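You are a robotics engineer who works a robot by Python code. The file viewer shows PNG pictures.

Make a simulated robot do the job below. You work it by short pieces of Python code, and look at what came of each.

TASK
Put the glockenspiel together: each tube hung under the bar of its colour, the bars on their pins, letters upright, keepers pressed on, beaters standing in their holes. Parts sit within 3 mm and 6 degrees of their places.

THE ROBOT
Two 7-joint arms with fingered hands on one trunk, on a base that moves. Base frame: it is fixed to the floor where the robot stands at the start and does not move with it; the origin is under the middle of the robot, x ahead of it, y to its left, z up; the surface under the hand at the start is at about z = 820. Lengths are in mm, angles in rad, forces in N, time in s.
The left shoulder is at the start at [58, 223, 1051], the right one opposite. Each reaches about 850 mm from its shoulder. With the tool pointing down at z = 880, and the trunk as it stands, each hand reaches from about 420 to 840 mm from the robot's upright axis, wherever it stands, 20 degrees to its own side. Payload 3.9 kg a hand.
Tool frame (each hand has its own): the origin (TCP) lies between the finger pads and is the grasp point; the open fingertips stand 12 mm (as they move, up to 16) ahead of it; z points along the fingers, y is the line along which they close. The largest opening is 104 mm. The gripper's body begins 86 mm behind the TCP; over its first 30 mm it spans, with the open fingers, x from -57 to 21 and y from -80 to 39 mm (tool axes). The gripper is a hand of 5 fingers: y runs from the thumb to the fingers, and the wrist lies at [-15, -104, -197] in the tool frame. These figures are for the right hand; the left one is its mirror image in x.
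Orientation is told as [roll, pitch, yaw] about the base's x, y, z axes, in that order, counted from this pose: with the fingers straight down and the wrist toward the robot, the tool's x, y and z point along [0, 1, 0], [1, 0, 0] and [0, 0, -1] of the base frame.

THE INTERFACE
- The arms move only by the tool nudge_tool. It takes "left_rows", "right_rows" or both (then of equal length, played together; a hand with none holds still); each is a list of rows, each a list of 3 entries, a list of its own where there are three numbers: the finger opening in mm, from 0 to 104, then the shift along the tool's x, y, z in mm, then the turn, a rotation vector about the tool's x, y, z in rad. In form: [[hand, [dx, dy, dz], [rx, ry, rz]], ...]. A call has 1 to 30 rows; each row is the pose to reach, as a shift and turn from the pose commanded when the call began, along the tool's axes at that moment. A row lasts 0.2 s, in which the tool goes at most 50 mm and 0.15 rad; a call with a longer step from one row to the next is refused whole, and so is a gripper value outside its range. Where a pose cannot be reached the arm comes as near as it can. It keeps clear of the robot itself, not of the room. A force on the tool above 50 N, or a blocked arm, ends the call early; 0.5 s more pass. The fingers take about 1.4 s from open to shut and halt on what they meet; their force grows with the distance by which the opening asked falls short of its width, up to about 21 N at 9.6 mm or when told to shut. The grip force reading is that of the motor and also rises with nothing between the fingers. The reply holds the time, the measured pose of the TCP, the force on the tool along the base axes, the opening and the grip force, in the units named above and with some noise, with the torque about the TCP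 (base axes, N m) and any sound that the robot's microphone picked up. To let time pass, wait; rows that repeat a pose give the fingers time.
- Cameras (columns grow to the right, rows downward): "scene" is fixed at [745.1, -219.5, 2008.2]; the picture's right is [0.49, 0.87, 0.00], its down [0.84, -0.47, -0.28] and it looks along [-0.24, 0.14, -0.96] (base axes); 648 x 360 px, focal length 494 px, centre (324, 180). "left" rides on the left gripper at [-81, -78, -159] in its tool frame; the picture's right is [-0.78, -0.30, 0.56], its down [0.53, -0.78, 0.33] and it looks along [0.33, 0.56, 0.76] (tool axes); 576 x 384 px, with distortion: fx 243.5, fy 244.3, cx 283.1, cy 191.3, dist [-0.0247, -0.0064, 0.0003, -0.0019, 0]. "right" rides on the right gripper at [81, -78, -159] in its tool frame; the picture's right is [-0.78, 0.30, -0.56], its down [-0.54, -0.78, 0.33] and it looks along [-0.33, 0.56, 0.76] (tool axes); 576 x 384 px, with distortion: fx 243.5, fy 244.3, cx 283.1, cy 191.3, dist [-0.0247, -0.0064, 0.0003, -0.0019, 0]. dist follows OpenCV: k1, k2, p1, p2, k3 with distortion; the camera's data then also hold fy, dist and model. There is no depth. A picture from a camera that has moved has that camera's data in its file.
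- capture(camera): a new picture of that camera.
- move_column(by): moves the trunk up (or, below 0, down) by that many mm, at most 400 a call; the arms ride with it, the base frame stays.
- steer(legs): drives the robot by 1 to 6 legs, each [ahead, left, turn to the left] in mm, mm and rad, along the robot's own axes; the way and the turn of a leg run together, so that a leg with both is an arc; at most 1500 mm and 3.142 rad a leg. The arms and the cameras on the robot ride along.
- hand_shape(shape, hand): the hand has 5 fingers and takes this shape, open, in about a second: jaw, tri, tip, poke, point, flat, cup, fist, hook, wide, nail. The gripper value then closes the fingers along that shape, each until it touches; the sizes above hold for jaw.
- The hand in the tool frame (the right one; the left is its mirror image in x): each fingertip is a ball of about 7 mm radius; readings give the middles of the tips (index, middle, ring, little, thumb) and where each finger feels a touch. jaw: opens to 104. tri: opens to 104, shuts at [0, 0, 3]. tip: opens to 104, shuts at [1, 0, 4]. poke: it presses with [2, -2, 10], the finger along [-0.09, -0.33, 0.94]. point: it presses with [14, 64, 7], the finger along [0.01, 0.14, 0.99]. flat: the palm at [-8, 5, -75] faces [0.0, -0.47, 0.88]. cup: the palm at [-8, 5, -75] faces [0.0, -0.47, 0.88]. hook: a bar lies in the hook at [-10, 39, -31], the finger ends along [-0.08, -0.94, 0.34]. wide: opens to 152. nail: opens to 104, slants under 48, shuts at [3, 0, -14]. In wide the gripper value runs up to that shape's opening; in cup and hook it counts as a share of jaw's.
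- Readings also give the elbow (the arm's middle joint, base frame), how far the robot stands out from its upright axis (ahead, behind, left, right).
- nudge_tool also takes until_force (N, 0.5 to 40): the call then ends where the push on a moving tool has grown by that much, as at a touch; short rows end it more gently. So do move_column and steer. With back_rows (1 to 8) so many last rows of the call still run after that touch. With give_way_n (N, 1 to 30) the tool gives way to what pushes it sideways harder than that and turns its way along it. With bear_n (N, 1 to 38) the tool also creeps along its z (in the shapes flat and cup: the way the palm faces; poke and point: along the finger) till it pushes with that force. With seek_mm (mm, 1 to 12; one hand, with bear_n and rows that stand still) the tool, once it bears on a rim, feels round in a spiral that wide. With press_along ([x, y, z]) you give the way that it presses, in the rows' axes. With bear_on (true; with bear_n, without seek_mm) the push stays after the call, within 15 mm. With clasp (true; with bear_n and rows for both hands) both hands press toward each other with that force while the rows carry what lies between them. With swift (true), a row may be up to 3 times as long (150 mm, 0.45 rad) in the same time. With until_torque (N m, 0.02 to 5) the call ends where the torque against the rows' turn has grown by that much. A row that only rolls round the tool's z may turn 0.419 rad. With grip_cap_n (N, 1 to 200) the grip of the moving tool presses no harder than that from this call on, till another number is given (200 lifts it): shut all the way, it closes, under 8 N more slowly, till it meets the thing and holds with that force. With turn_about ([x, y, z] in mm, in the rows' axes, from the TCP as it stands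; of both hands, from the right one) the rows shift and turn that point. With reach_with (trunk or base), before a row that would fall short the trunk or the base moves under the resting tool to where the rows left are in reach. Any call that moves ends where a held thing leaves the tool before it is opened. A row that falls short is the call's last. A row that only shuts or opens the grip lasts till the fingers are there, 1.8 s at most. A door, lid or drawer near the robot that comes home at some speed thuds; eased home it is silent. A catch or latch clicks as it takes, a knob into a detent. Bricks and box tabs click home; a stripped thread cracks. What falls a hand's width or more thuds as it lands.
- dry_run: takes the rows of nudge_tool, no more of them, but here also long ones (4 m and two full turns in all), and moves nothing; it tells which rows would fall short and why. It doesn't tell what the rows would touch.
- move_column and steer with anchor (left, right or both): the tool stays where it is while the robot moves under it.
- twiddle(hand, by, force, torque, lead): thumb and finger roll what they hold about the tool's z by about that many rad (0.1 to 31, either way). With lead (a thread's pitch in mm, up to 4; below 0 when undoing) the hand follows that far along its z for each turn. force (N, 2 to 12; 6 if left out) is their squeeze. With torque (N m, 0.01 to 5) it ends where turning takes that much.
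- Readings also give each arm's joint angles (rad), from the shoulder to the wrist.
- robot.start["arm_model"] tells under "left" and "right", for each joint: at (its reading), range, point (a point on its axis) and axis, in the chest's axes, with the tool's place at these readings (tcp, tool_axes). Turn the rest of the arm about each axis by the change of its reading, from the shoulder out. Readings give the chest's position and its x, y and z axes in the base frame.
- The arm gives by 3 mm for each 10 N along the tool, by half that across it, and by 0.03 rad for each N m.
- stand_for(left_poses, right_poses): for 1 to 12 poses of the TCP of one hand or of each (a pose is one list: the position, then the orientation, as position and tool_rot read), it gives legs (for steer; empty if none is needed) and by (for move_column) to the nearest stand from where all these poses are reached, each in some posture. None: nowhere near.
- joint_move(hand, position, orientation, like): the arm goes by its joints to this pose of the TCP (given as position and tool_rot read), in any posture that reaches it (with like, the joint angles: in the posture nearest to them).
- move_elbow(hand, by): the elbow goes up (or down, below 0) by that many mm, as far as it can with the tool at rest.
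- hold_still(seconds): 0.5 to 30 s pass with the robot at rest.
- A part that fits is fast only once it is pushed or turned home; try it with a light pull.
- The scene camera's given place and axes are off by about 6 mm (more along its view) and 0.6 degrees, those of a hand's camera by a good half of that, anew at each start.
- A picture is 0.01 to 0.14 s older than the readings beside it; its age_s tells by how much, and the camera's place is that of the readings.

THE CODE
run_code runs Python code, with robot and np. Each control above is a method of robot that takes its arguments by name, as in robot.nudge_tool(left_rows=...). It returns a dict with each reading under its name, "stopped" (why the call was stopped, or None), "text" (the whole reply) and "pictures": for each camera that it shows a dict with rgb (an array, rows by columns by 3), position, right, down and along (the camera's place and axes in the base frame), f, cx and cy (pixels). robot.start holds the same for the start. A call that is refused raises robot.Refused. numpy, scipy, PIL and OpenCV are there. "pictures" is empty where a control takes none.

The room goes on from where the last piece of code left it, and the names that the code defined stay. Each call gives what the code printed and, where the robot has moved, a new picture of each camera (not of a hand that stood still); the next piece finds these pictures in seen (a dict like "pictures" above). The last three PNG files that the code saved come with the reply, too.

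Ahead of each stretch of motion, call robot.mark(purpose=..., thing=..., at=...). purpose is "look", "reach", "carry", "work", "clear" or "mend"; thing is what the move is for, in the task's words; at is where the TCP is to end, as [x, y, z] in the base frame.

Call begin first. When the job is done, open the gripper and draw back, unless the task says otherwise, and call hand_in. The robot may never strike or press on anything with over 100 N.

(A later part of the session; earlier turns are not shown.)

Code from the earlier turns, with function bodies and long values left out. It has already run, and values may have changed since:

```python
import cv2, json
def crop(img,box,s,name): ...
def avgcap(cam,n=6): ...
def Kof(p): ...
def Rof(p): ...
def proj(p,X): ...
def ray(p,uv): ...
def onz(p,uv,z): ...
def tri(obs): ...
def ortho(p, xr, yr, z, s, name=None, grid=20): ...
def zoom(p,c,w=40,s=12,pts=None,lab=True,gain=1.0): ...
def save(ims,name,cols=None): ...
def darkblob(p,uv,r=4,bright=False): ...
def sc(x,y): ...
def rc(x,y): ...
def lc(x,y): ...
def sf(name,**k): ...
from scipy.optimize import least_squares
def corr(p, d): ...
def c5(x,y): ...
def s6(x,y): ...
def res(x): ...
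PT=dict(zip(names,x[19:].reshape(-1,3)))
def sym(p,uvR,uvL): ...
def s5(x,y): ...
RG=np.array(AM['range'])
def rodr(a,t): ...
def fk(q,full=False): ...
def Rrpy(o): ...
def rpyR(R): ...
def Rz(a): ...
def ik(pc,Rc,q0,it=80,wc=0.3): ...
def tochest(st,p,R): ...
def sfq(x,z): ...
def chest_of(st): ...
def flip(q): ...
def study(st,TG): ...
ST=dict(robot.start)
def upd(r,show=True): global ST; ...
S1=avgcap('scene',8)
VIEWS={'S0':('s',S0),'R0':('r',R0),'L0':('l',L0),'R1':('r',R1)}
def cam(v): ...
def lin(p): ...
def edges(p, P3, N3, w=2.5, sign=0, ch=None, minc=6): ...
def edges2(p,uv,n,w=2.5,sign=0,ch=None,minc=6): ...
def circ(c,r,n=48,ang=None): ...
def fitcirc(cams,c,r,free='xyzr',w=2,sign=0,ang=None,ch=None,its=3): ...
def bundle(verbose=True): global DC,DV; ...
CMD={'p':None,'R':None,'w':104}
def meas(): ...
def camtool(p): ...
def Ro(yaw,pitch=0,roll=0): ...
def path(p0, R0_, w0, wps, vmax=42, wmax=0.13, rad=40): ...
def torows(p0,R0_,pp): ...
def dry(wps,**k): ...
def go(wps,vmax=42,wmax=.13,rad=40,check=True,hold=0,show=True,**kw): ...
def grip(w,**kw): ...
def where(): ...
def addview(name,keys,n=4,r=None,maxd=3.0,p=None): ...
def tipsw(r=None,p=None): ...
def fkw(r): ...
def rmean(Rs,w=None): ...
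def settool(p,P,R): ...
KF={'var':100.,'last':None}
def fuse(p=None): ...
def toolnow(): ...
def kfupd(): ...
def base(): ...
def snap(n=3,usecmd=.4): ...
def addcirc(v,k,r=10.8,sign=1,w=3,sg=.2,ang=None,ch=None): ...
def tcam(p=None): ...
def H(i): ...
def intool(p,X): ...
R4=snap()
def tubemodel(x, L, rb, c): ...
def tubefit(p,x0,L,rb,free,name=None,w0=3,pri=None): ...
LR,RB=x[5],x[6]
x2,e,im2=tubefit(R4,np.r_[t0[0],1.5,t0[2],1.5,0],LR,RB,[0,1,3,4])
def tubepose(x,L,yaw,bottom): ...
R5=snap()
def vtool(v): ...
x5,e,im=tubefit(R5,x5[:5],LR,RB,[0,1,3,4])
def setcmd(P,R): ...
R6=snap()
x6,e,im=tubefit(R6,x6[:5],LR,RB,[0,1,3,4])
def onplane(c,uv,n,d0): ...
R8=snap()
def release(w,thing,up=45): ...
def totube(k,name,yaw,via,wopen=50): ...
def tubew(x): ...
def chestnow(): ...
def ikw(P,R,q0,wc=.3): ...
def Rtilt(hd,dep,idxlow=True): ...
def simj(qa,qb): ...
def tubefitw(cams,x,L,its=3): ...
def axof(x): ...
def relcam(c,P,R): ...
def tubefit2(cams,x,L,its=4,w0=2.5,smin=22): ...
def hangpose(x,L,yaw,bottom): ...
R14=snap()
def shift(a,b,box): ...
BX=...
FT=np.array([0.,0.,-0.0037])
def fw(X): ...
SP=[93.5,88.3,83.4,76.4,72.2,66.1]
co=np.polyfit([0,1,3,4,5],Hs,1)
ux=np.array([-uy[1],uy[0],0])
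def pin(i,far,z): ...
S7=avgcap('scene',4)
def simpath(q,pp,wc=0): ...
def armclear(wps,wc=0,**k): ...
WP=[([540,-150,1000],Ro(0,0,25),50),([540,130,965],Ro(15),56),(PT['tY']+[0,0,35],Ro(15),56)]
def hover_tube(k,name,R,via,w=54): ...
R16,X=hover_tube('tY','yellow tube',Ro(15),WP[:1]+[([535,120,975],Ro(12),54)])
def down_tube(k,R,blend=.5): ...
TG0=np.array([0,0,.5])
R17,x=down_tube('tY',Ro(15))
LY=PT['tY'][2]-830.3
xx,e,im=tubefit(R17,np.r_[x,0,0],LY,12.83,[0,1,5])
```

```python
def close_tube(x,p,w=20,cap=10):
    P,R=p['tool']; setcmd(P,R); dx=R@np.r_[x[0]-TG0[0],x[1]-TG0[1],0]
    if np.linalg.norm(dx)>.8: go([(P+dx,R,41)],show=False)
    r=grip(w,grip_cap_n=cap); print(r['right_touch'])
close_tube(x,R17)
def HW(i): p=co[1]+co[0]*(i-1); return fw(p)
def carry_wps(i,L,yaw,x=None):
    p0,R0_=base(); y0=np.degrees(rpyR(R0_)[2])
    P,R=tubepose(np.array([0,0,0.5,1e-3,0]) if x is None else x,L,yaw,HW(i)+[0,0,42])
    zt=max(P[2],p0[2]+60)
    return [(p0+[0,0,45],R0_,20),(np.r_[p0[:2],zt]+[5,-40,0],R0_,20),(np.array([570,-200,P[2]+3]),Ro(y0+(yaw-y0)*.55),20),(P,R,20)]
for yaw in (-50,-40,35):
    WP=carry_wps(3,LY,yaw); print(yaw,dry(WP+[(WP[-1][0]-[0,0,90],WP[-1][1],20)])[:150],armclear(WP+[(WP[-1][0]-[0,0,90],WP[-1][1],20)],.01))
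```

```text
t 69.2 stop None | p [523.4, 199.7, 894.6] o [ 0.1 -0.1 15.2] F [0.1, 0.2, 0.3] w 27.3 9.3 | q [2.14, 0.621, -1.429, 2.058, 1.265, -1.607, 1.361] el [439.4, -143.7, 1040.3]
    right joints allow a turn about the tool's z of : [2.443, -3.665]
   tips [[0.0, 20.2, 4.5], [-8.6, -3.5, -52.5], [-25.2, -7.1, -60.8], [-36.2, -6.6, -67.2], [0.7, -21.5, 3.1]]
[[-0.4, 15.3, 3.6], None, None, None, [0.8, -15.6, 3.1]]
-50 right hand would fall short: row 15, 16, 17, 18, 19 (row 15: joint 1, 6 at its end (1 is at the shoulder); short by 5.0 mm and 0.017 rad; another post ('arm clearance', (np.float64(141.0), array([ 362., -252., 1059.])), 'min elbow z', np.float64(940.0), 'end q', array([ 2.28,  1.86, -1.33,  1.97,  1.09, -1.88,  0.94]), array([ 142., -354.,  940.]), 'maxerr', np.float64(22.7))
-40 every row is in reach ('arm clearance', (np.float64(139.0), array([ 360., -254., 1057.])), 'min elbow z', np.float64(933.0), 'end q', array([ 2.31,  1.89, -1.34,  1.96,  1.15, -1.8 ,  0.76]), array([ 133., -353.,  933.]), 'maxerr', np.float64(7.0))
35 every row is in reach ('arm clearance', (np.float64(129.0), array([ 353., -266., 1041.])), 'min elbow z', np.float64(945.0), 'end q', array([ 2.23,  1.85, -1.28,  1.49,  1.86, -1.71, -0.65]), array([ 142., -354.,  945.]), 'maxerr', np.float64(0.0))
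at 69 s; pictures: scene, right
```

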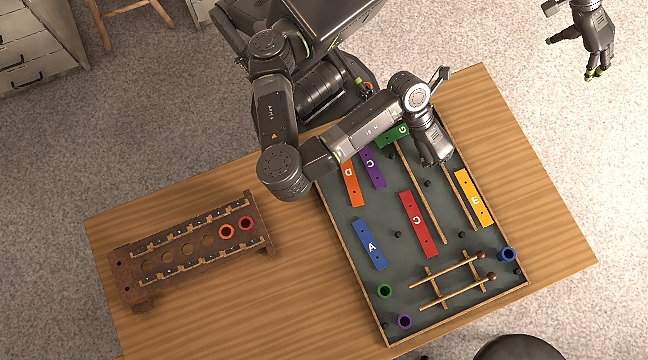

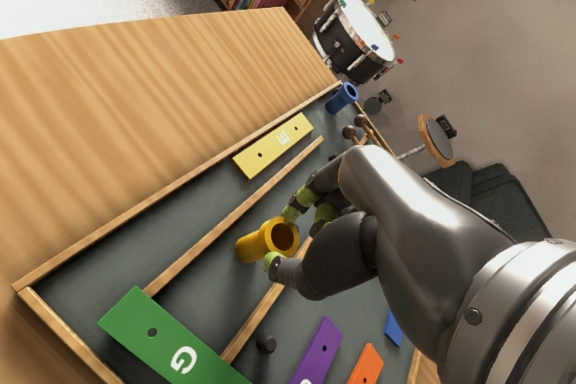

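```python
Gp=snap(2); xy_,e,im=tubefit(Gp,np.r_[0,0,x[2],0,0],LY,12.83,[0,1,3,4]); print(xy_.round(2),e)
WP=carry_wps(3,LY,40,xy_[:5]); P,R,_=WP[-1]
robot.mark(purpose='carry',thing='yellow tube',at=(P-[0,0,96]).round().tolist())
r=go(WP); where()
setcmd(*toolnow())
r=go([(P-[0,0,35],R,20)],vmax=14,hold=1); where()
R18=snap(usecmd=.2)
xy2,e,im=tubefit(R18,xy_[:5],LY,12.83,[0,1,3,4]); print(xy2.round(2),e)
save([im,zoom(R18,(260,270),110,4)],'a.png')
```

```text
[ 3.700e-01 -2.800e-01 -6.000e-02  2.600e-01 -2.000e-01  6.436e+01
  1.283e+01] 0.11750957372625861
t 74.0 stop None | p [456.2, -355.2, 1007.9] o [-0.2 -0.1 39.8] F [0.9, -0.7, -0.3] w 27.1 10.4 | q [2.169, 1.632, -0.923, 1.278, 1.768, -2.007, -0.649] el [200.4, -348.8, 978.0]
    right joints allow a turn about the tool's z of : [1.396, 0.0]
tool [ 455.1 -355.9 1007.3] [-0.17 -0.15 39.73] | cmd (array([ 456.2, -354.6, 1010.9]), array([-0.23, -0.18, 40.  ]))
t 75.5 stop None | p [458.1, -353.7, 976.3] o [ 0.1  0.1 40.2] F [0.1, 0.1, -0.8] w 27.1 10.4 | q [2.11, 1.712, -1.009, 1.344, 1.85, -1.888, -0.681] el [180.7, -352.4, 971.1]
    right joints allow a turn about the tool's z of : [1.745, -0.175]
tool [ 458.4 -354.4  976.5] [0.000e+00 2.000e-02 4.024e+01] | cmd (array([ 456.2, -354.6,  975.9]), array([-0.23, -0.18, 40.  ]))
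[-2.100e-01 -4.300e-01 -6.000e-02 -3.500e-01 -5.100e-01  6.436e+01
  1.283e+01] 0.1351983822739664
at 75 s; pictures: scene, right, a.png
```

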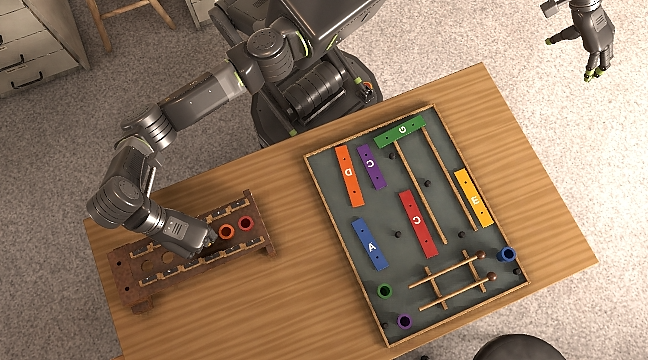

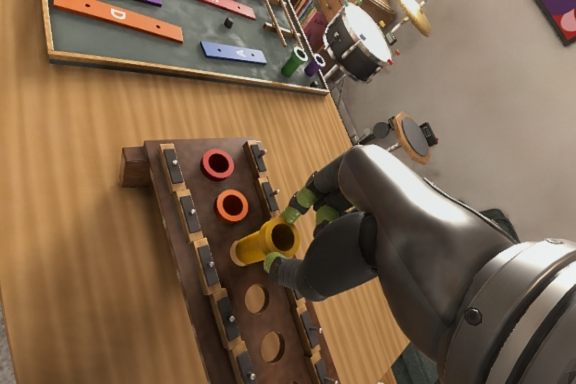

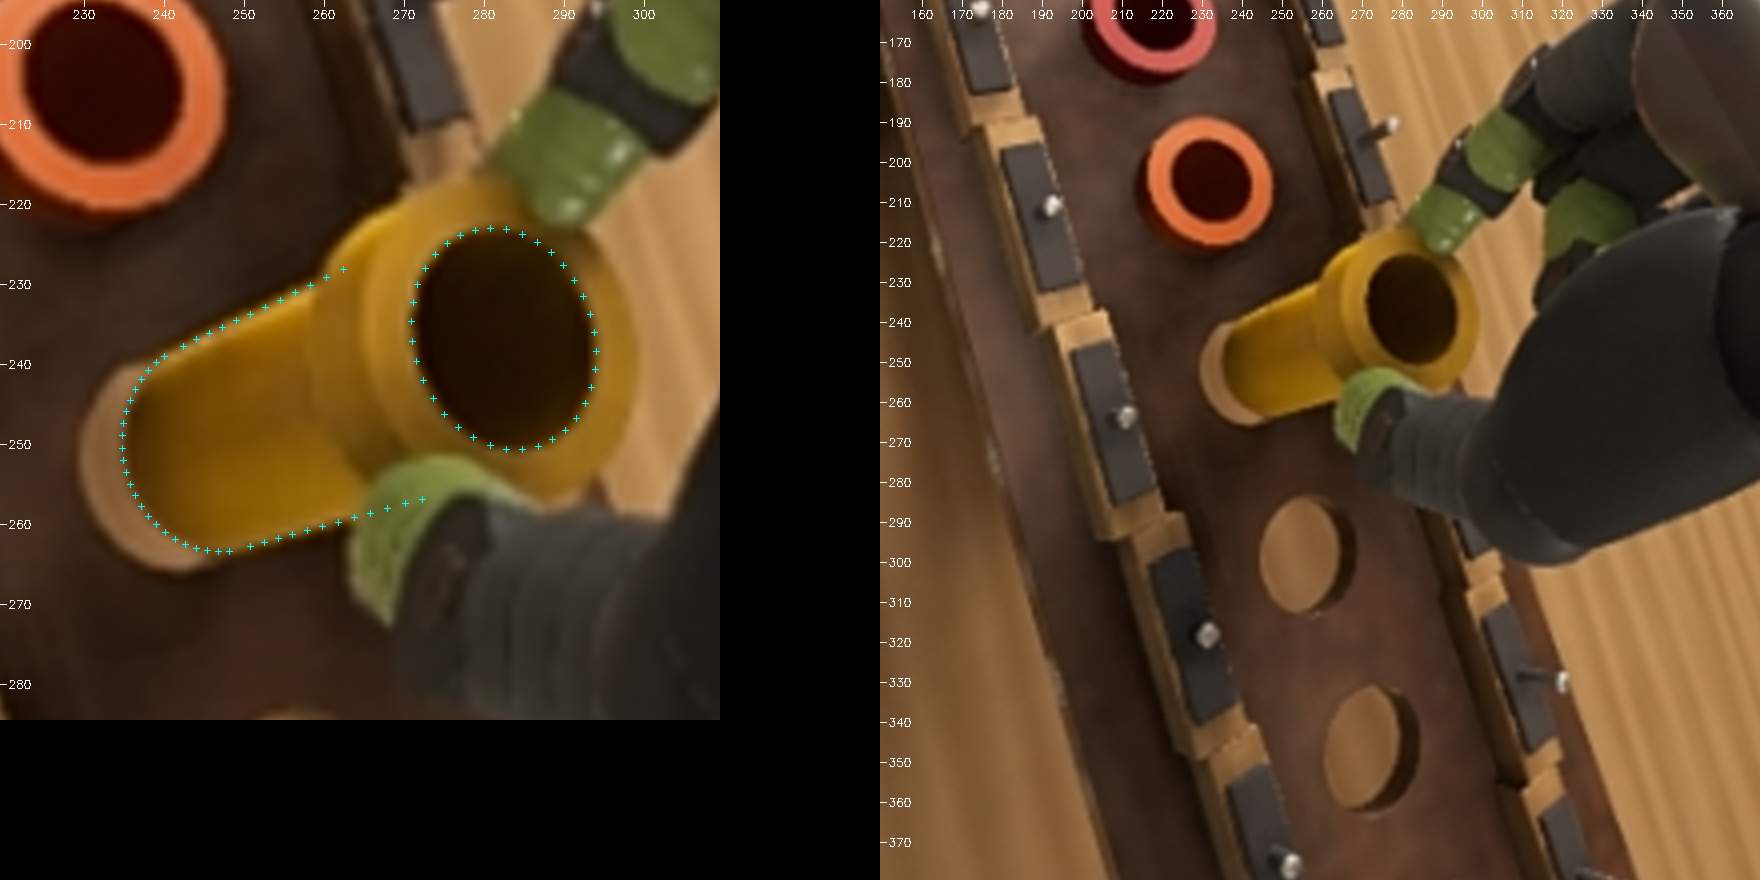

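```python
from matplotlib.path import Path as MPath
```

```text
Traceback (most recent call last):
  File "code54", line 2, in <module>
    from matplotlib.path import Path as MPath
ModuleNotFoundError: No module named 'matplotlib'
at 75 s; pictures: none, as the robot has not moved
```

```python
HM=np.zeros((384,576),np.uint8)
cv2.fillPoly(HM,[np.array([(254,262),(256,290),(295,306),(320,306),(372,284),(410,340),(440,384),(576,384),(576,235),(515,238),(400,150),(350,138),(300,160),(272,205),(275,228),(300,232),(305,245),(298,255),(270,247)],np.int32)],1)
GEO=dict(pitch=46.95,a=16.,b=4.5,zf=16.,t=1.5,rh=13.35)
def f2w(fp,X): return np.atleast_2d(X)@Rz(fp[3]).T+fp[:3]
FP=np.r_[HW(1),np.arctan2(ux[1],ux[0])+FT[2]]
def framepts(g,camf,holes,mouths,pads):
    P=[];T=[];S=[]
    for i in holes:
        c,N=circ([0,-g['pitch']*(i-1),0],g['rh'],32); P.append(c); T.append(N); S+=[0]*32
    for i in mouths:
        c,N=circ([0,-g['pitch']*(i-1),10],10.95,12); P.append(c); T.append(N); S+=[2]*12
    for i,far in pads:
        c=np.array([SP[i-1]/2*(1 if far else -1),-g['pitch']*(i-1),g['zf']])
        for n,h,tt,l,m in (([1,0,0],g['b'],[0,1,0],g['a'],7),([-1,0,0],g['b'],[0,1,0],g['a'],7),([0,1,0],g['a'],[1,0,0],g['b'],4),([0,-1,0],g['a'],[1,0,0],g['b'],4)):
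            n=np.array(n,float); s=np.linspace(-1,1,m)*(l-2); q=c+h*n+np.outer(s,tt)
            if (camf-c)@n>h: q[:,2]-=g['t']
            P.append(q); T.append(np.tile(n,(m,1))); S+=[1]*m
    return np.concatenate(P),np.concatenate(T),np.array(S)
ALLP=[(i,f) for i in range(1,7) for f in (0,1)]
def frameedges(c,fp,g,holes,mouths,pads,w,mask):
    camf=(c['position']-fp[:3])@Rz(fp[3]); P,N,S=framepts(g,camf,holes,mouths,pads); Pw=f2w(fp,P); Nw=N@Rz(fp[3]).T
    e=np.zeros((len(P),2)); n=e.copy(); ok=np.zeros(len(P),bool)
    for s,(sg,ch,mc,ww) in {0:(0,None,8,min(w,1.6)),1:(1,[.8,0,-.6],8,w),2:(1,None,8,w)}.items():
        m=S==s
        if m.any(): e[m],n[m],ok[m]=edges(c,Pw[m],Nw[m],ww,sg,ch,mc)
    uv=np.clip(proj(c,Pw).round().astype(int),0,[575,383]); ok&=mask[uv[:,1],uv[:,0]]==0
    return camf,e,n,ok,S
def framefit(c,fp,holes=(),mouths=(),pads=ALLP,mask=None,zs=1.0,show=False):
    mask=HM if mask is None else mask; fp0=fp.copy(); fp=fp.copy()
    for w in (3.5,2,1.2,1.0):
        camf,e,n,ok,S=frameedges(c,fp,GEO,holes,mouths,pads,w,mask); P=framepts(GEO,camf,holes,mouths,pads)[0]; wt=np.where(S==2,.4,1)[ok]
        s=least_squares(lambda y:np.r_[((proj(c,f2w(y,P))-e)*n).sum(1)[ok]*wt,(y[2]-fp0[2])/zs],fp,loss='cauchy',f_scale=.25,x_scale=[1,1,1,.01]); fp=s.x
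    im=zoom(c,(265,255),125,4,pts=proj(c,f2w(fp,P))[ok]) if show else None
    return fp,(round(np.median(abs(s.fun)),2),int(ok.sum())),im
def maskwith(p,pts3,pad=3):
    m=HM.copy(); uv=proj(tcam(p),pts3); h=cv2.convexHull(uv.round().astype(np.int32)); cv2.fillPoly(m,[h],1); cv2.polylines(m,[h],True,1,2*pad-1); return m
def tubemask(p,x,L): return maskwith(p,np.r_[circ(x[:3],17,16)[0],circ(x[:3]+[0,0,10],17,16)[0],circ(x[:3]+[x[3],x[4],L],12.8,16)[0]],2)
VIEWS['R18']=('r',R18); addview('R18',['Df','Dn','Af','An'],p=R18,r=3); addcirc('R18','tG',w=2); bundle(False)
FP0=np.r_[co[1],np.arctan2(ux[1],ux[0])]
CV={'R4':(FP0,range(1,7),(),tubemask(R4,x2,LR)),'R5':(FP0,(4,5,6),(),tubemask(R5,x5,LR)),'R6':(FP0,(4,5,6),(),tubemask(R6,x6,LR)),'R8':(FP0,(),(),tubemask(R8,x6,10)),'R14':(FP,(),(1,),tubemask(R14,np.r_[4,0,2,0,0],1)),'R18':(FP,(3,4,5),(1,2),tubemask(R18,xy2,LY))}
keys=['a','b','zf','t','pitch','rh']; fps={v:CV[v][0].copy() for v in CV}
for w in (3,2,1.2,1.2):
    E={v:frameedges(cam(v),fps[v],GEO,CV[v][1],CV[v][2],ALLP,w,CV[v][3]) for v in CV}; cams={v:cam(v) for v in CV}
    def f(y):
        g=dict(zip(keys,y[:6])); out=[]
        for j,v in enumerate(CV):
            camf,e,n,ok,S=E[v]; P=framepts(g,camf,CV[v][1],CV[v][2],ALLP)[0]; fp=y[6+4*j:10+4*j]
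            out.append((((proj(cams[v],f2w(fp,P))-e)*n).sum(1)*np.where(S==2,.4,1))[ok]); out.append([(fp[2]-904.6)/1.])
        return np.concatenate(out)
    s=least_squares(f,np.r_[[GEO[k] for k in keys],np.concatenate([fps[v] for v in CV])],loss='cauchy',f_scale=.25,x_scale='jac',max_nfev=12)
    GEO.update(zip(keys,s.x[:6])); fps={v:s.x[6+4*j:10+4*j] for j,v in enumerate(CV)}
print({k:round(v,2) for k,v in GEO.items()},np.median(abs(s.fun)))
for v in CV: print(v,fps[v][:3].round(2),np.degrees(fps[v][3]).round(2),E[v][3].sum())
fp,e,im=framefit(cam('R18'),FP,(3,4,5),(1,2),mask=CV['R18'][3],show=True); save([im],'a.png')
Pt,Rt=vtool('R18'); xy2,_,_=tubefit(R18,xy2[:5],LY,12.83,[0,1,3,4]); print('bottom',Pt+Rt@(xy2[:3]+[xy2[3],xy2[4],LY]),'hole',f2w(fp,[0,-2*GEO['pitch'],0]),HW(3))
print(fitcirc([cam('R18')],HW(3),13.35,free='xy',w=2,ang=np.radians(np.linspace(110,260,20))))
```

```text
[('Df', [0.1, 0.8]), ('Af', [0.1, 0.6]), ('An', [0.1, 0.7])]
R18 tG [-0.9 -1.4  0. ] r 9.91 0.1 48
{'pitch': np.float64(46.72), 'a': np.float64(16.76), 'b': np.float64(4.58), 'zf': np.float64(15.62), 't': np.float64(1.93), 'rh': np.float64(13.25)} 0.13071887501193413
R4 [ 464.14 -260.67  905.32] -5.39 292
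R5 [ 463.71 -260.33  905.92] -5.32 242
R6 [ 463.75 -260.73  905.52] -5.36 243
R8 [ 463.54 -261.45  906.09] -5.29 95
R14 [ 464.52 -262.35  905.11] -5.65 76
R18 [ 464.88 -261.82  905.79] -5.67 232
bottom [ 457.85670884 -354.90210867  912.35592287] hole [[ 455.6516203  -354.80035138  905.78791112]] [ 455.7952143  -354.46540986  904.56408698]
(array([ 456.09146751, -354.82941311,  904.56408698,   13.35      ]), np.float64(0.1023143450250385), 20)
at 75 s; pictures: a.png
```

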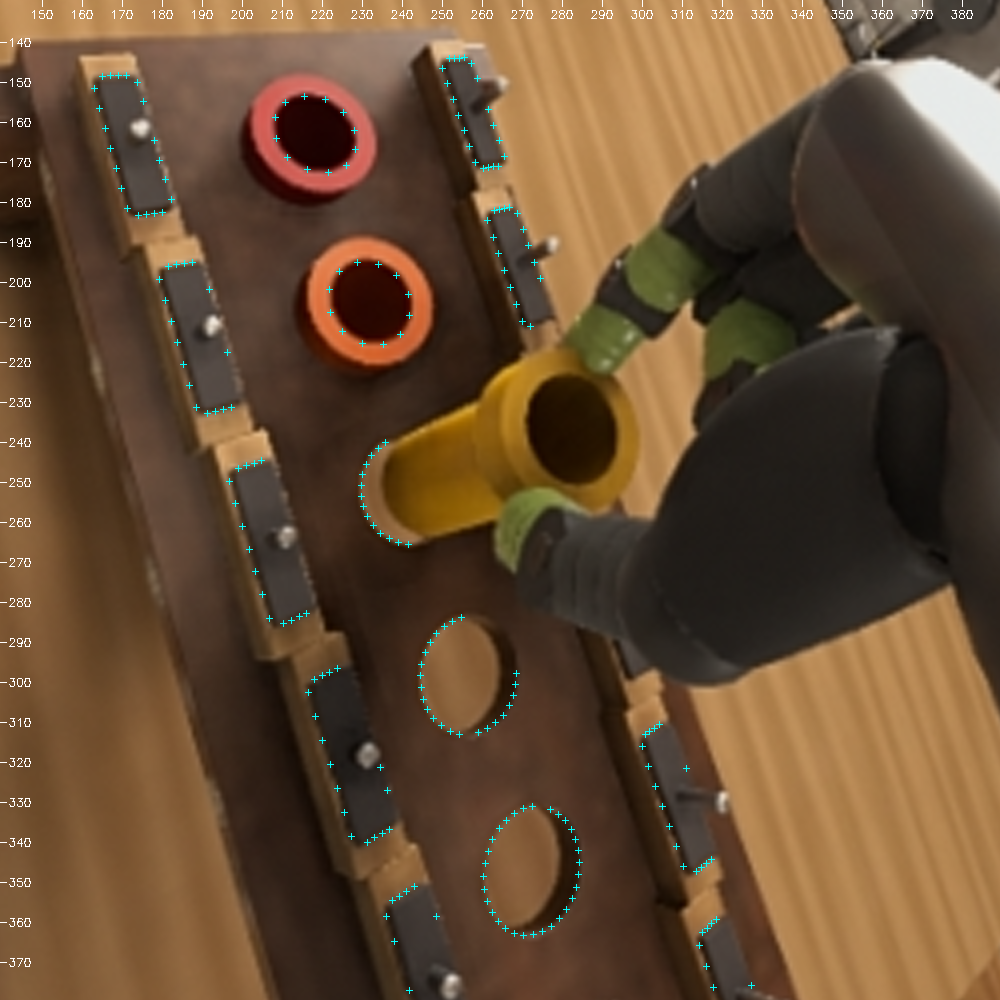

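```python
SP=[93.55,88.4,83.5,76.35,72.15,66.2]
FP=np.r_[464.95,-261.5,905.2,np.radians(-5.62)]
def insert_tube(x,L,yaw,hole,Pt,Rt,zrel=919):
    setcmd(Pt,Rt)
    P,R=tubepose(x,L,yaw,np.r_[hole[:2],hole[2]+4])
    r=go([(P,R,20)],vmax=4,hold=1,show=False)
    r=go([(P-[0,0,18],R,20)],vmax=4,until_force=3.0)
    if r['stopped']: where(); return False
    r=go([(np.r_[P[:2],zrel],R,20)],vmax=6,until_force=3.0); where(); return True
ok=insert_tube(xy2[:5],LY,40,np.array([455.85,-354.8,905.2]),Pt,Rt); print(ok)
R19=snap(); save([zoom(R19,(265,245),60,7)],'a.png')
```

```text
t 78.2 stop None | p [457.5, -353.4, 955.5] o [ 0.3 -0.5 39.8] F [-0.4, -0.4, -0.2] w 27.1 10.0 | q [2.084, 1.777, -1.073, 1.396, 1.901, -1.806, -0.696] el [160.6, -352.9, 964.9]
    right joints allow a turn about the tool's z of : [4.189, -0.349]
t 80.3 stop None | p [456.8, -353.2, 920.7] o [ 0.3 -0.4 39.8] F [0.0, 0.4, -0.4] w 27.1 9.8 | q [2.054, 1.85, -1.182, 1.457, 1.95, -1.684, -0.745] el [137.2, -356.1, 956.9]
    right joints allow a turn about the tool's z of : [2.094, -0.524]
tool [ 456.  -353.8  920.8] [ 0.3  -0.45 39.79] | cmd (array([ 456. , -354.5,  919. ]), array([ 0.33, -0.43, 40.  ]))
True
at 80 s; pictures: scene, right, a.png
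```

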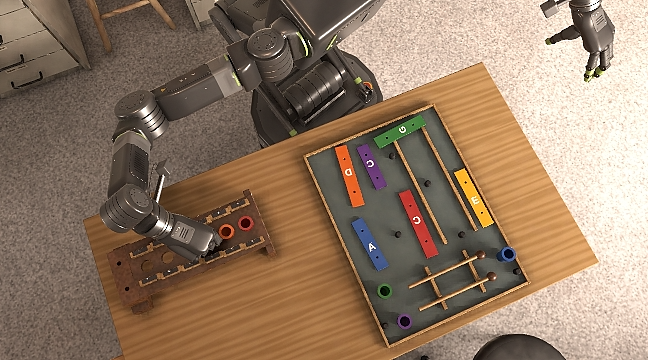

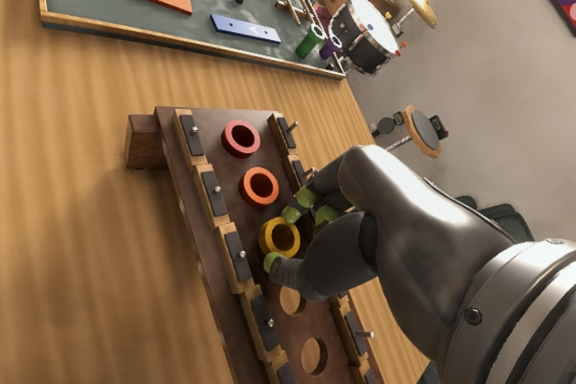

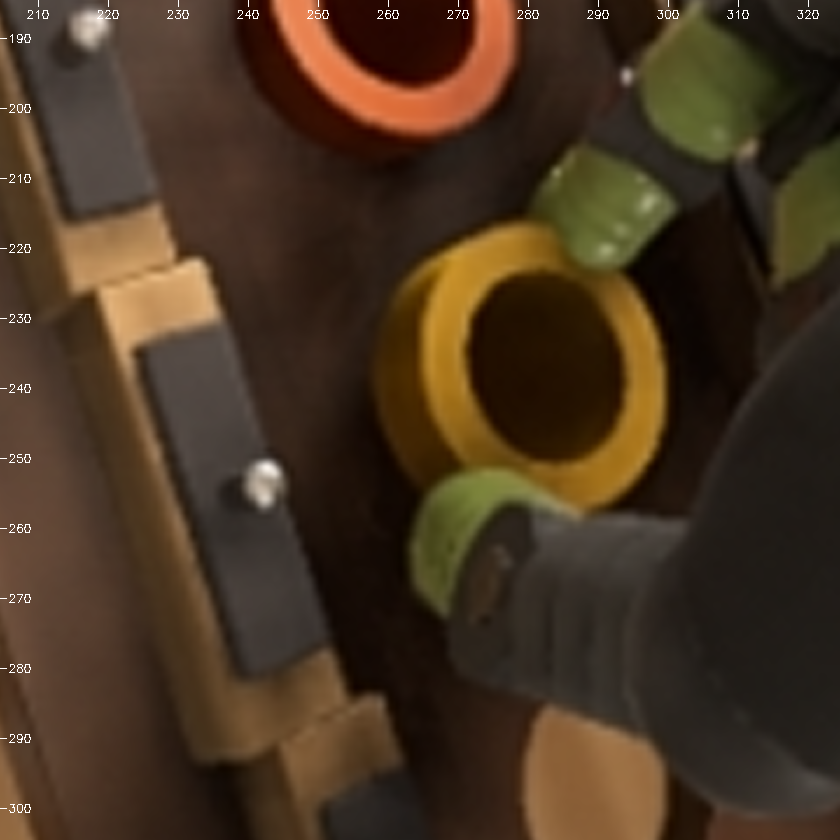

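```python
p0,R0_=release(37,'yellow tube')
def pick_tube(k,name,R,via):
    p,X=hover_tube(k,name,R,via)
    setcmd(*p['raw'])
    assert np.linalg.norm(X[:2]-PT[k][:2])<4
    P=.5*(PT[k]+X)-R@TG0
    r=go([(P,R,46)],vmax=14,hold=1); where()
    p=snap(); x,e,n=fitcirc([tcam(p)],intool(p,PT[k]),10.95,free='xy',sign=1,w=4); print('tube in tool',x.round(2),e)
    assert e<.35 and np.linalg.norm(x[:2])<5
    L=PT[k][2]-830.5
    close_tube(x[:3],p)
    g=snap(2); xx,e,im=tubefit(g,np.r_[0,0,x[2],0,0],L,12.83,[0,1,3,4]); print(xx.round(2),e)
    return xx[:5],L,im
xg,LG,im=pick_tube('tG','green tube',Ro(-10),[(p0+[0,0,50],R0_,37),([560,-250,975],Ro(20),50),([700,-100,945],Ro(-5),54)])
save([im],'a.png')
for yaw in (-55,-50,-45,35):
    WP=carry_wps(4,LG,yaw,xg); W2=WP+[(WP[-1][0]-[0,0,80],WP[-1][1],20)]; print(yaw,dry(W2)[:150],armclear(W2,.01))
```

```text
t 81.8 stop None | p [457.0, -353.3, 920.7] o [ 0.4 -0.6 39.8] F [-1.0, 0.0, -0.1] w 35.3 0.0 | q [2.054, 1.85, -1.182, 1.457, 1.95, -1.684, -0.745] el [138.1, -354.3, 960.4]
    right joints allow a turn about the tool's z of : [2.094, -0.524]
('arm clearance', (np.float64(63.0), array([ 405., -221.,  980.])), 'min elbow z', np.float64(964.0), 'end q', array([ 1.9 ,  0.9 , -1.25,  1.37,  1.05, -1.47,  0.8 ]), array([ 405., -221.,  980.]), 'maxerr', np.float64(0.0))
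t 85.7 stop None | p [744.2, -58.5, 919.1] o [-0.2 -0.2 -9.8] F [0.1, 0.9, 0.0] w 52.6 0.0 | q [1.979, 0.887, -1.265, 1.351, 1.079, -1.518, 0.768] el [404.6, -217.5, 997.6]
    right joints allow a turn about the tool's z of : [1.571, -1.396]
tool [742.7 -59.  919. ] [-0.19 -0.22 -9.77] | cmd (array([744.5, -59.9, 916.5]), array([  0.,   0., -10.]))
tube [744.46 -59.1  883.97  10.95] [744.47 -59.9  883.97] 0.11945522056657297
t 86.9 stop None | p [746.8, -61.0, 885.0] o [  0.3   0.2 -10.2] F [1.4, -0.3, 0.8] w 45.6 0.1 | q [1.906, 0.911, -1.265, 1.381, 1.061, -1.463, 0.805] el [404.6, -220.7, 983.1]
    right joints allow a turn about the tool's z of : [1.571, -1.571]
tool [745.7 -61.1 884.4] [  0.39   0.16 -10.23] | cmd (array([744.5, -59.5, 884.5]), array([  0.,   0., -10.]))
tube in tool [ 0.83 -0.95  0.47 10.95] 0.11581420753663614
t 88.9 stop None | p [744.1, -58.6, 883.8] o [  0.3   0.2 -10.2] F [0.0, -0.3, -0.1] w 27.8 10.4 | q [1.906, 0.911, -1.264, 1.388, 1.059, -1.466, 0.81] el [404.6, -220.7, 983.1]
    right joints allow a turn about the tool's z of : [1.571, -1.571]
   tips [[1.6, 19.2, 3.5], [-9.5, -3.9, -52.2], [-25.5, -7.1, -59.8], [-35.6, -6.7, -66.2], [-0.8, -22.3, 2.7]]
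[[0.7, 14.9, 4.0], None, None, None, [0.4, -15.6, 3.2]]
[-1.090e+00  4.000e-02  4.700e-01  5.200e-01  3.000e-02  5.347e+01
  1.283e+01] 0.11501342746408352
-55 every row is in reach ('arm clearance', (np.float64(75.0), array([ 408., -218.,  993.])), 'min elbow z', np.float64(950.0), 'end q', array([ 2.16,  1.88, -1.27,  1.86,  1.04, -1.82,  0.91]), array([ 131., -355.,  950.]), 'maxerr', np.float64(14.2))
-50 every row is in reach ('arm clearance', (np.float64(75.0), array([ 408., -218.,  993.])), 'min elbow z', np.float64(948.0), 'end q', array([ 2.16,  1.9 , -1.26,  1.86,  1.08, -1.78,  0.82]), array([ 125., -354.,  948.]), 'maxerr', np.float64(5.0))
-45 every row is in reach ('arm clearance', (np.float64(75.0), array([ 408., -218.,  993.])), 'min elbow z', np.float64(946.0), 'end q', array([ 2.17,  1.91, -1.27,  1.85,  1.12, -1.74,  0.73]), array([ 120., -354.,  946.]), 'maxerr', np.float64(0.0))
35 every row is in reach ('arm clearance', (np.float64(75.0), array([ 408., -218.,  993.])), 'min elbow z', np.float64(961.0), 'end q', array([ 2.08,  1.84, -1.18,  1.32,  1.87, -1.72, -0.81]), array([ 141., -355.,  961.]), 'maxerr', np.float64(0.0))
at 89 s; pictures: scene, right, a.png
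```

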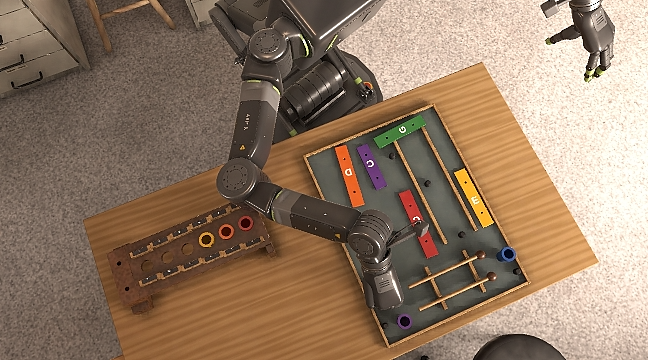

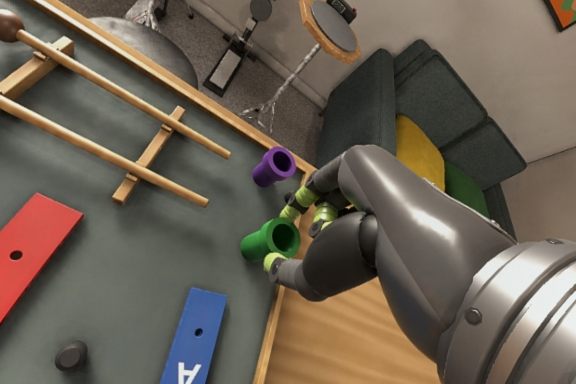

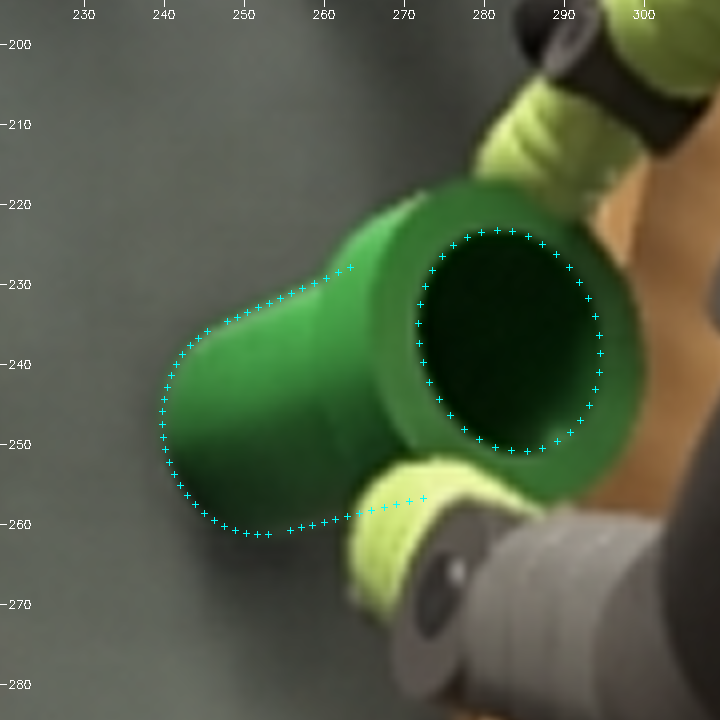

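```python
def HW(i): return f2w(FP,[0,-46.85*(i-1),0])[0]
def carry_tube(i,name,x,L,yaw,wps=None):
    WP=wps or carry_wps(i,L,yaw,x); P,R,_=WP[-1]
    robot.mark(purpose='carry',thing=name,at=[round(P[0]),round(P[1]),920])
    r=go(WP); Pm,Rm=where()
    if max(abs(np.array(r['right_joint angles'])-RG.mean(1))-(RG[:,1]-RG[:,0])/2)<-.02: setcmd(.5*(Pm+CMD['p']),rmean([Rm,CMD['R']]))
    else: setcmd(CMD['p'],CMD['R'])
    r=go([(P-[0,0,35],R,20)],vmax=14,hold=1); where()
    return look_tube(i,x,L)
def look_tube(i,x,L):
    p=snap(usecmd=.2); x2,e,im=tubefit(p,x[:5],L,12.83,[0,1,3,4]); print(x2.round(2),e)
    fp,e,im2=framefit(cam(p),FP,range(i,7),range(1,i),mask=tubemask(p,x2,L),show=True,zs=.7); Pt,Rt=p['tool']
    hole=f2w(fp,[0,-GEO['pitch']*(i-1),0])[0]
    print('frame',fp[:3].round(2),np.degrees(fp[3]).round(2),e,'bottom',(Pt+Rt@(x2[:3]+[x2[3],x2[4],L])).round(2),'hole',hole.round(2),HW(i).round(2))
    save([im,im2],'a.png'); return x2[:5],hole,Pt,Rt
xg2,hole,Pt,Rt=carry_tube(4,'green tube',xg,LG,-52)
```

```text
t 89.7 stop stopped in row 1 (right hand): the arm was blocked (forearm on something outside); the commanded pose is now the measured one | p [744.4, -61.3, 885.6] o [  0.4   0.2 -10.3] F [0.1, 1.0, 0.6] w 27.2 9.8 | q [1.901, 0.908, -1.25, 1.384, 1.054, -1.473, 0.805] el [404.6, -222.8, 981.9]
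    right joints allow a turn about the tool's z of : [1.571, -1.571]
    the right forearm leant on something, up to 15 N : 
    stops so far : 1
tool [743.6 -60.9 885.4] [  0.37   0.17 -10.33] | cmd None
Traceback (most recent call last):
  File "code58", line 17, in <module>
    xg2,hole,Pt,Rt=carry_tube(4,'green tube',xg,LG,-52)
                   ~~~~~~~~~~^^^^^^^^^^^^^^^^^^^^^^^^^^
  File "code58", line 7, in carry_tube
    if max(abs(np.array(r['right_joint angles'])-RG.mean(1))-(RG[:,1]-RG[:,0])/2)<-.02: setcmd(.5*(Pm+CMD['p']),rmean([Rm,CMD['R']]))
                                                                                                   ~~^~~~~~~~~
TypeError: unsupported operand type(s) for +: 'float' and 'NoneType'
at 90 s; pictures: scene
```

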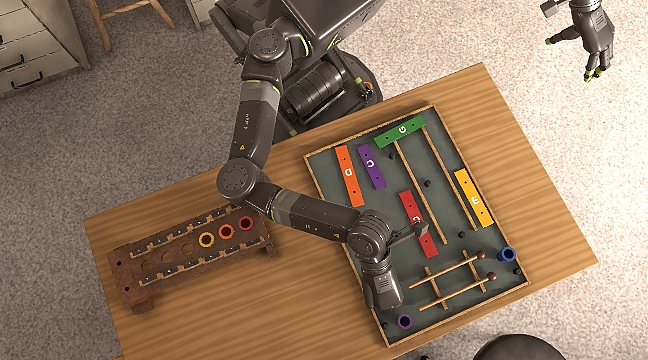

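```python
robot.mark(purpose='mend',thing='elbow clear of the frame',at=[744,-61,885])
r=upd(robot.move_elbow(hand='right',by=70)); CMD['p']=None
S8=avgcap('scene',6)
print({k:shift(S7,S8,bx).tolist() for k,bx in BX.items()})
print({k:shift(S1,S8,bx).tolist() for k,bx in BX.items()})
save([zoom(S8,(215,225),70,7)],'a.png')
```

```text
t 91.2 stop None | p [746.3, -60.0, 886.0] o [  0.3   0.2 -10.3] F [-0.6, -0.3, -0.6] w 27.1 9.3 | q [2.281, 0.913, -1.855, 1.384, 1.321, -1.239, 0.901] el [387.5, -228.5, 1049.7]
    the right forearm leant on something, up to 14 N : 
    stops so far : 1
{'farL': [-0.12, 0.08], 'farM': [-0.15, 0.07], 'farR': [-0.08, 0.04], 'bf': [-0.01, 0.0], 'tray': [0.0, 0.0]}
{'farL': [0.78, -0.15], 'farM': [0.75, -0.33], 'farR': [0.04, -0.0], 'bf': [0.01, -0.0], 'tray': [0.0, 0.0]}
at 91 s; pictures: scene, a.png
```

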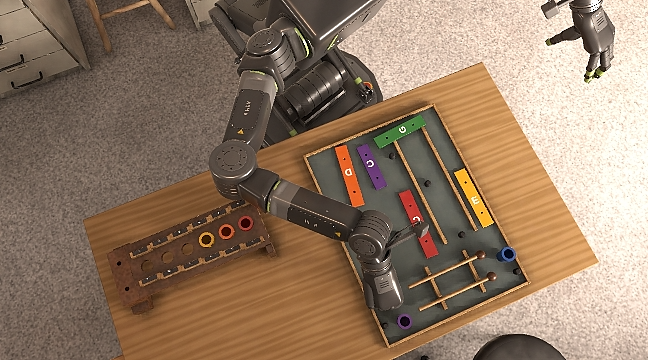

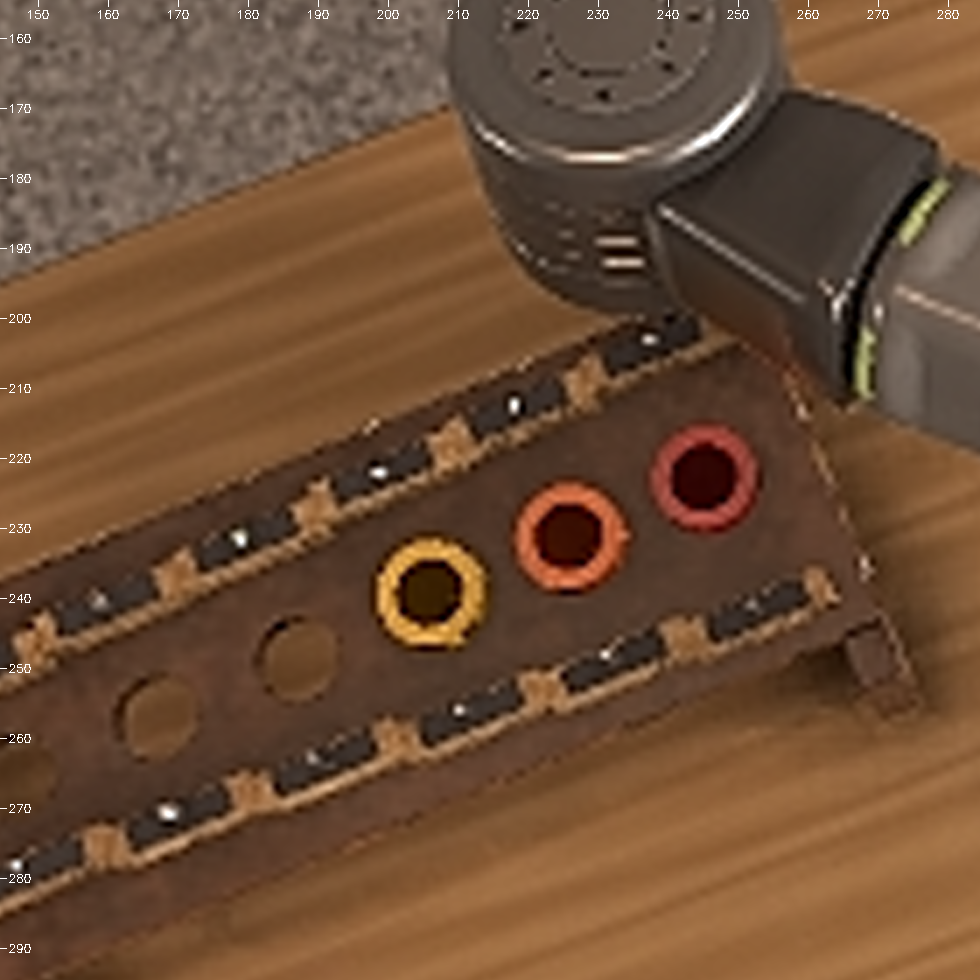

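```python
def carry_tube(i,name,x,L,yaw,wps=None):
    WP=wps or carry_wps(i,L,yaw,x); P,R,_=WP[-1]
    a=armclear(WP,.01); print(a); assert a[1][0]>95
    robot.mark(purpose='carry',thing=name,at=[round(P[0]),round(P[1]),920])
    r=go(WP); assert not r['stopped']; Pm,Rm=where()
    if max(abs(np.array(r['right_joint angles'])-RG.mean(1))-(RG[:,1]-RG[:,0])/2)<-.02: setcmd(.5*(Pm+CMD['p']),rmean([Rm,CMD['R']]))
    else: setcmd(CMD['p'],CMD['R'])
    r=go([(P-[0,0,35],R,20)],vmax=14,hold=1); where()
    return look_tube(i,x,L)
FP[0]-=.15
g=snap(2); xg=tubefit(g,xg,LG,12.83,[0,1,3,4])[0][:5]; print(xg)
xg2,hole,Pt,Rt=carry_tube(4,'green tube',xg,LG,-52)
```

```text
[-1.92257141  0.24365083  0.47451826  0.05512502 -0.44801501]
('arm clearance', (np.float64(136.0), array([ 391., -223., 1059.])), 'min elbow z', np.float64(957.0), 'end q', array([ 2.61,  1.7 , -1.4 ,  1.72,  0.93, -2.01,  0.69]), array([ 194., -352.,  957.]), 'maxerr', np.float64(16.8))
t 93.0 stop stopped in row 1 (right hand): the arm was blocked (forearm on something outside); the commanded pose is now the measured one | p [743.1, -62.6, 898.1] o [  0.9  -1.  -10.6] F [-0.8, 0.0, 0.6] w 27.0 10.1 | q [1.874, 0.908, -1.196, 1.388, 1.023, -1.487, 0.798] el [403.8, -222.6, 982.2]
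    right joints allow a turn about the tool's z of : [1.571, -1.571]
    the right forearm leant on something, up to 129 N : 
    hardest press of base, trunk or arm so far : 117 N
    stops so far : 2
Traceback (most recent call last):
  File "code60", line 13, in <module>
    xg2,hole,Pt,Rt=carry_tube(4,'green tube',xg,LG,-52)
                   ~~~~~~~~~~^^^^^^^^^^^^^^^^^^^^^^^^^^
  File "code60", line 6, in carry_tube
    r=go(WP); assert not r['stopped']; Pm,Rm=where()
                     ^^^^^^^^^^^^^^^^
AssertionError
at 93 s; hardest press of base, trunk or arm so far: 117 N; pictures: scene, right
```

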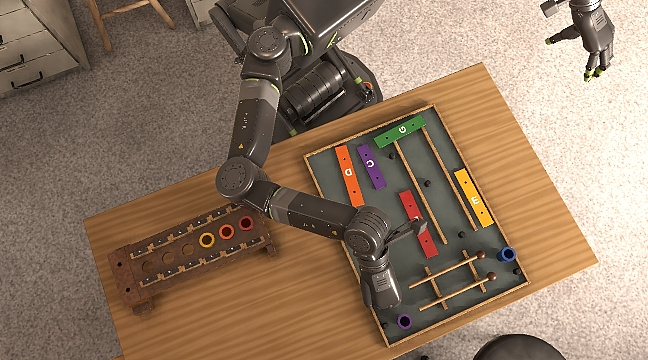

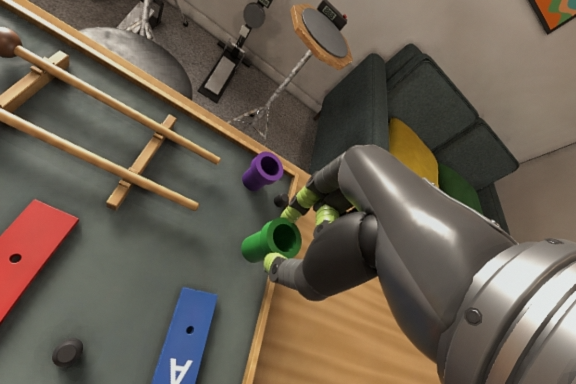

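```python
robot.mark(purpose='mend',thing='arm clear of the frame',at=[743,-62,958])
r=upd(robot.move_column(by=60)); CMD['p']=None; print(r['chest position'],r['chest axes'],r['trunk travel left (down, up)'])
S9=avgcap('scene',6)
print({k:shift(S1,S9,bx).tolist() for k,bx in BX.items()})
save([zoom(S8,(200,235),90,5),zoom(S9,(200,235),90,5)],'a.png')
```

```text
t 94.3 stop None | p [746.3, -64.0, 955.7] o [  0.9  -1.1 -10.5] F [-0.8, 0.4, 0.8] w 27.1 9.9 | q [1.484, 0.688, -0.654, 1.255, 0.66, -1.62, 0.572] el [405.9, -172.9, 988.4]
    the right forearm leant on something, up to 21 N : 
    hardest press of base, trunk or arm so far : 117 N
    stops so far : 2
[28.1, 175.7, 1047.9] [[0.9613, 0.2086, -0.1802], [-0.212, 0.9773, 0.0003], [0.1762, 0.0379, 0.9836]] [-168.0, 224.0]
{'farL': [0.0, 0.0], 'farM': [1.92, 0.38], 'farR': [2.2, 0.3], 'bf': [2.76, 0.56], 'tray': [-0.03, 0.02]}
at 94 s; hardest press of base, trunk or arm so far: 117 N; pictures: scene, right, left, a.png
```

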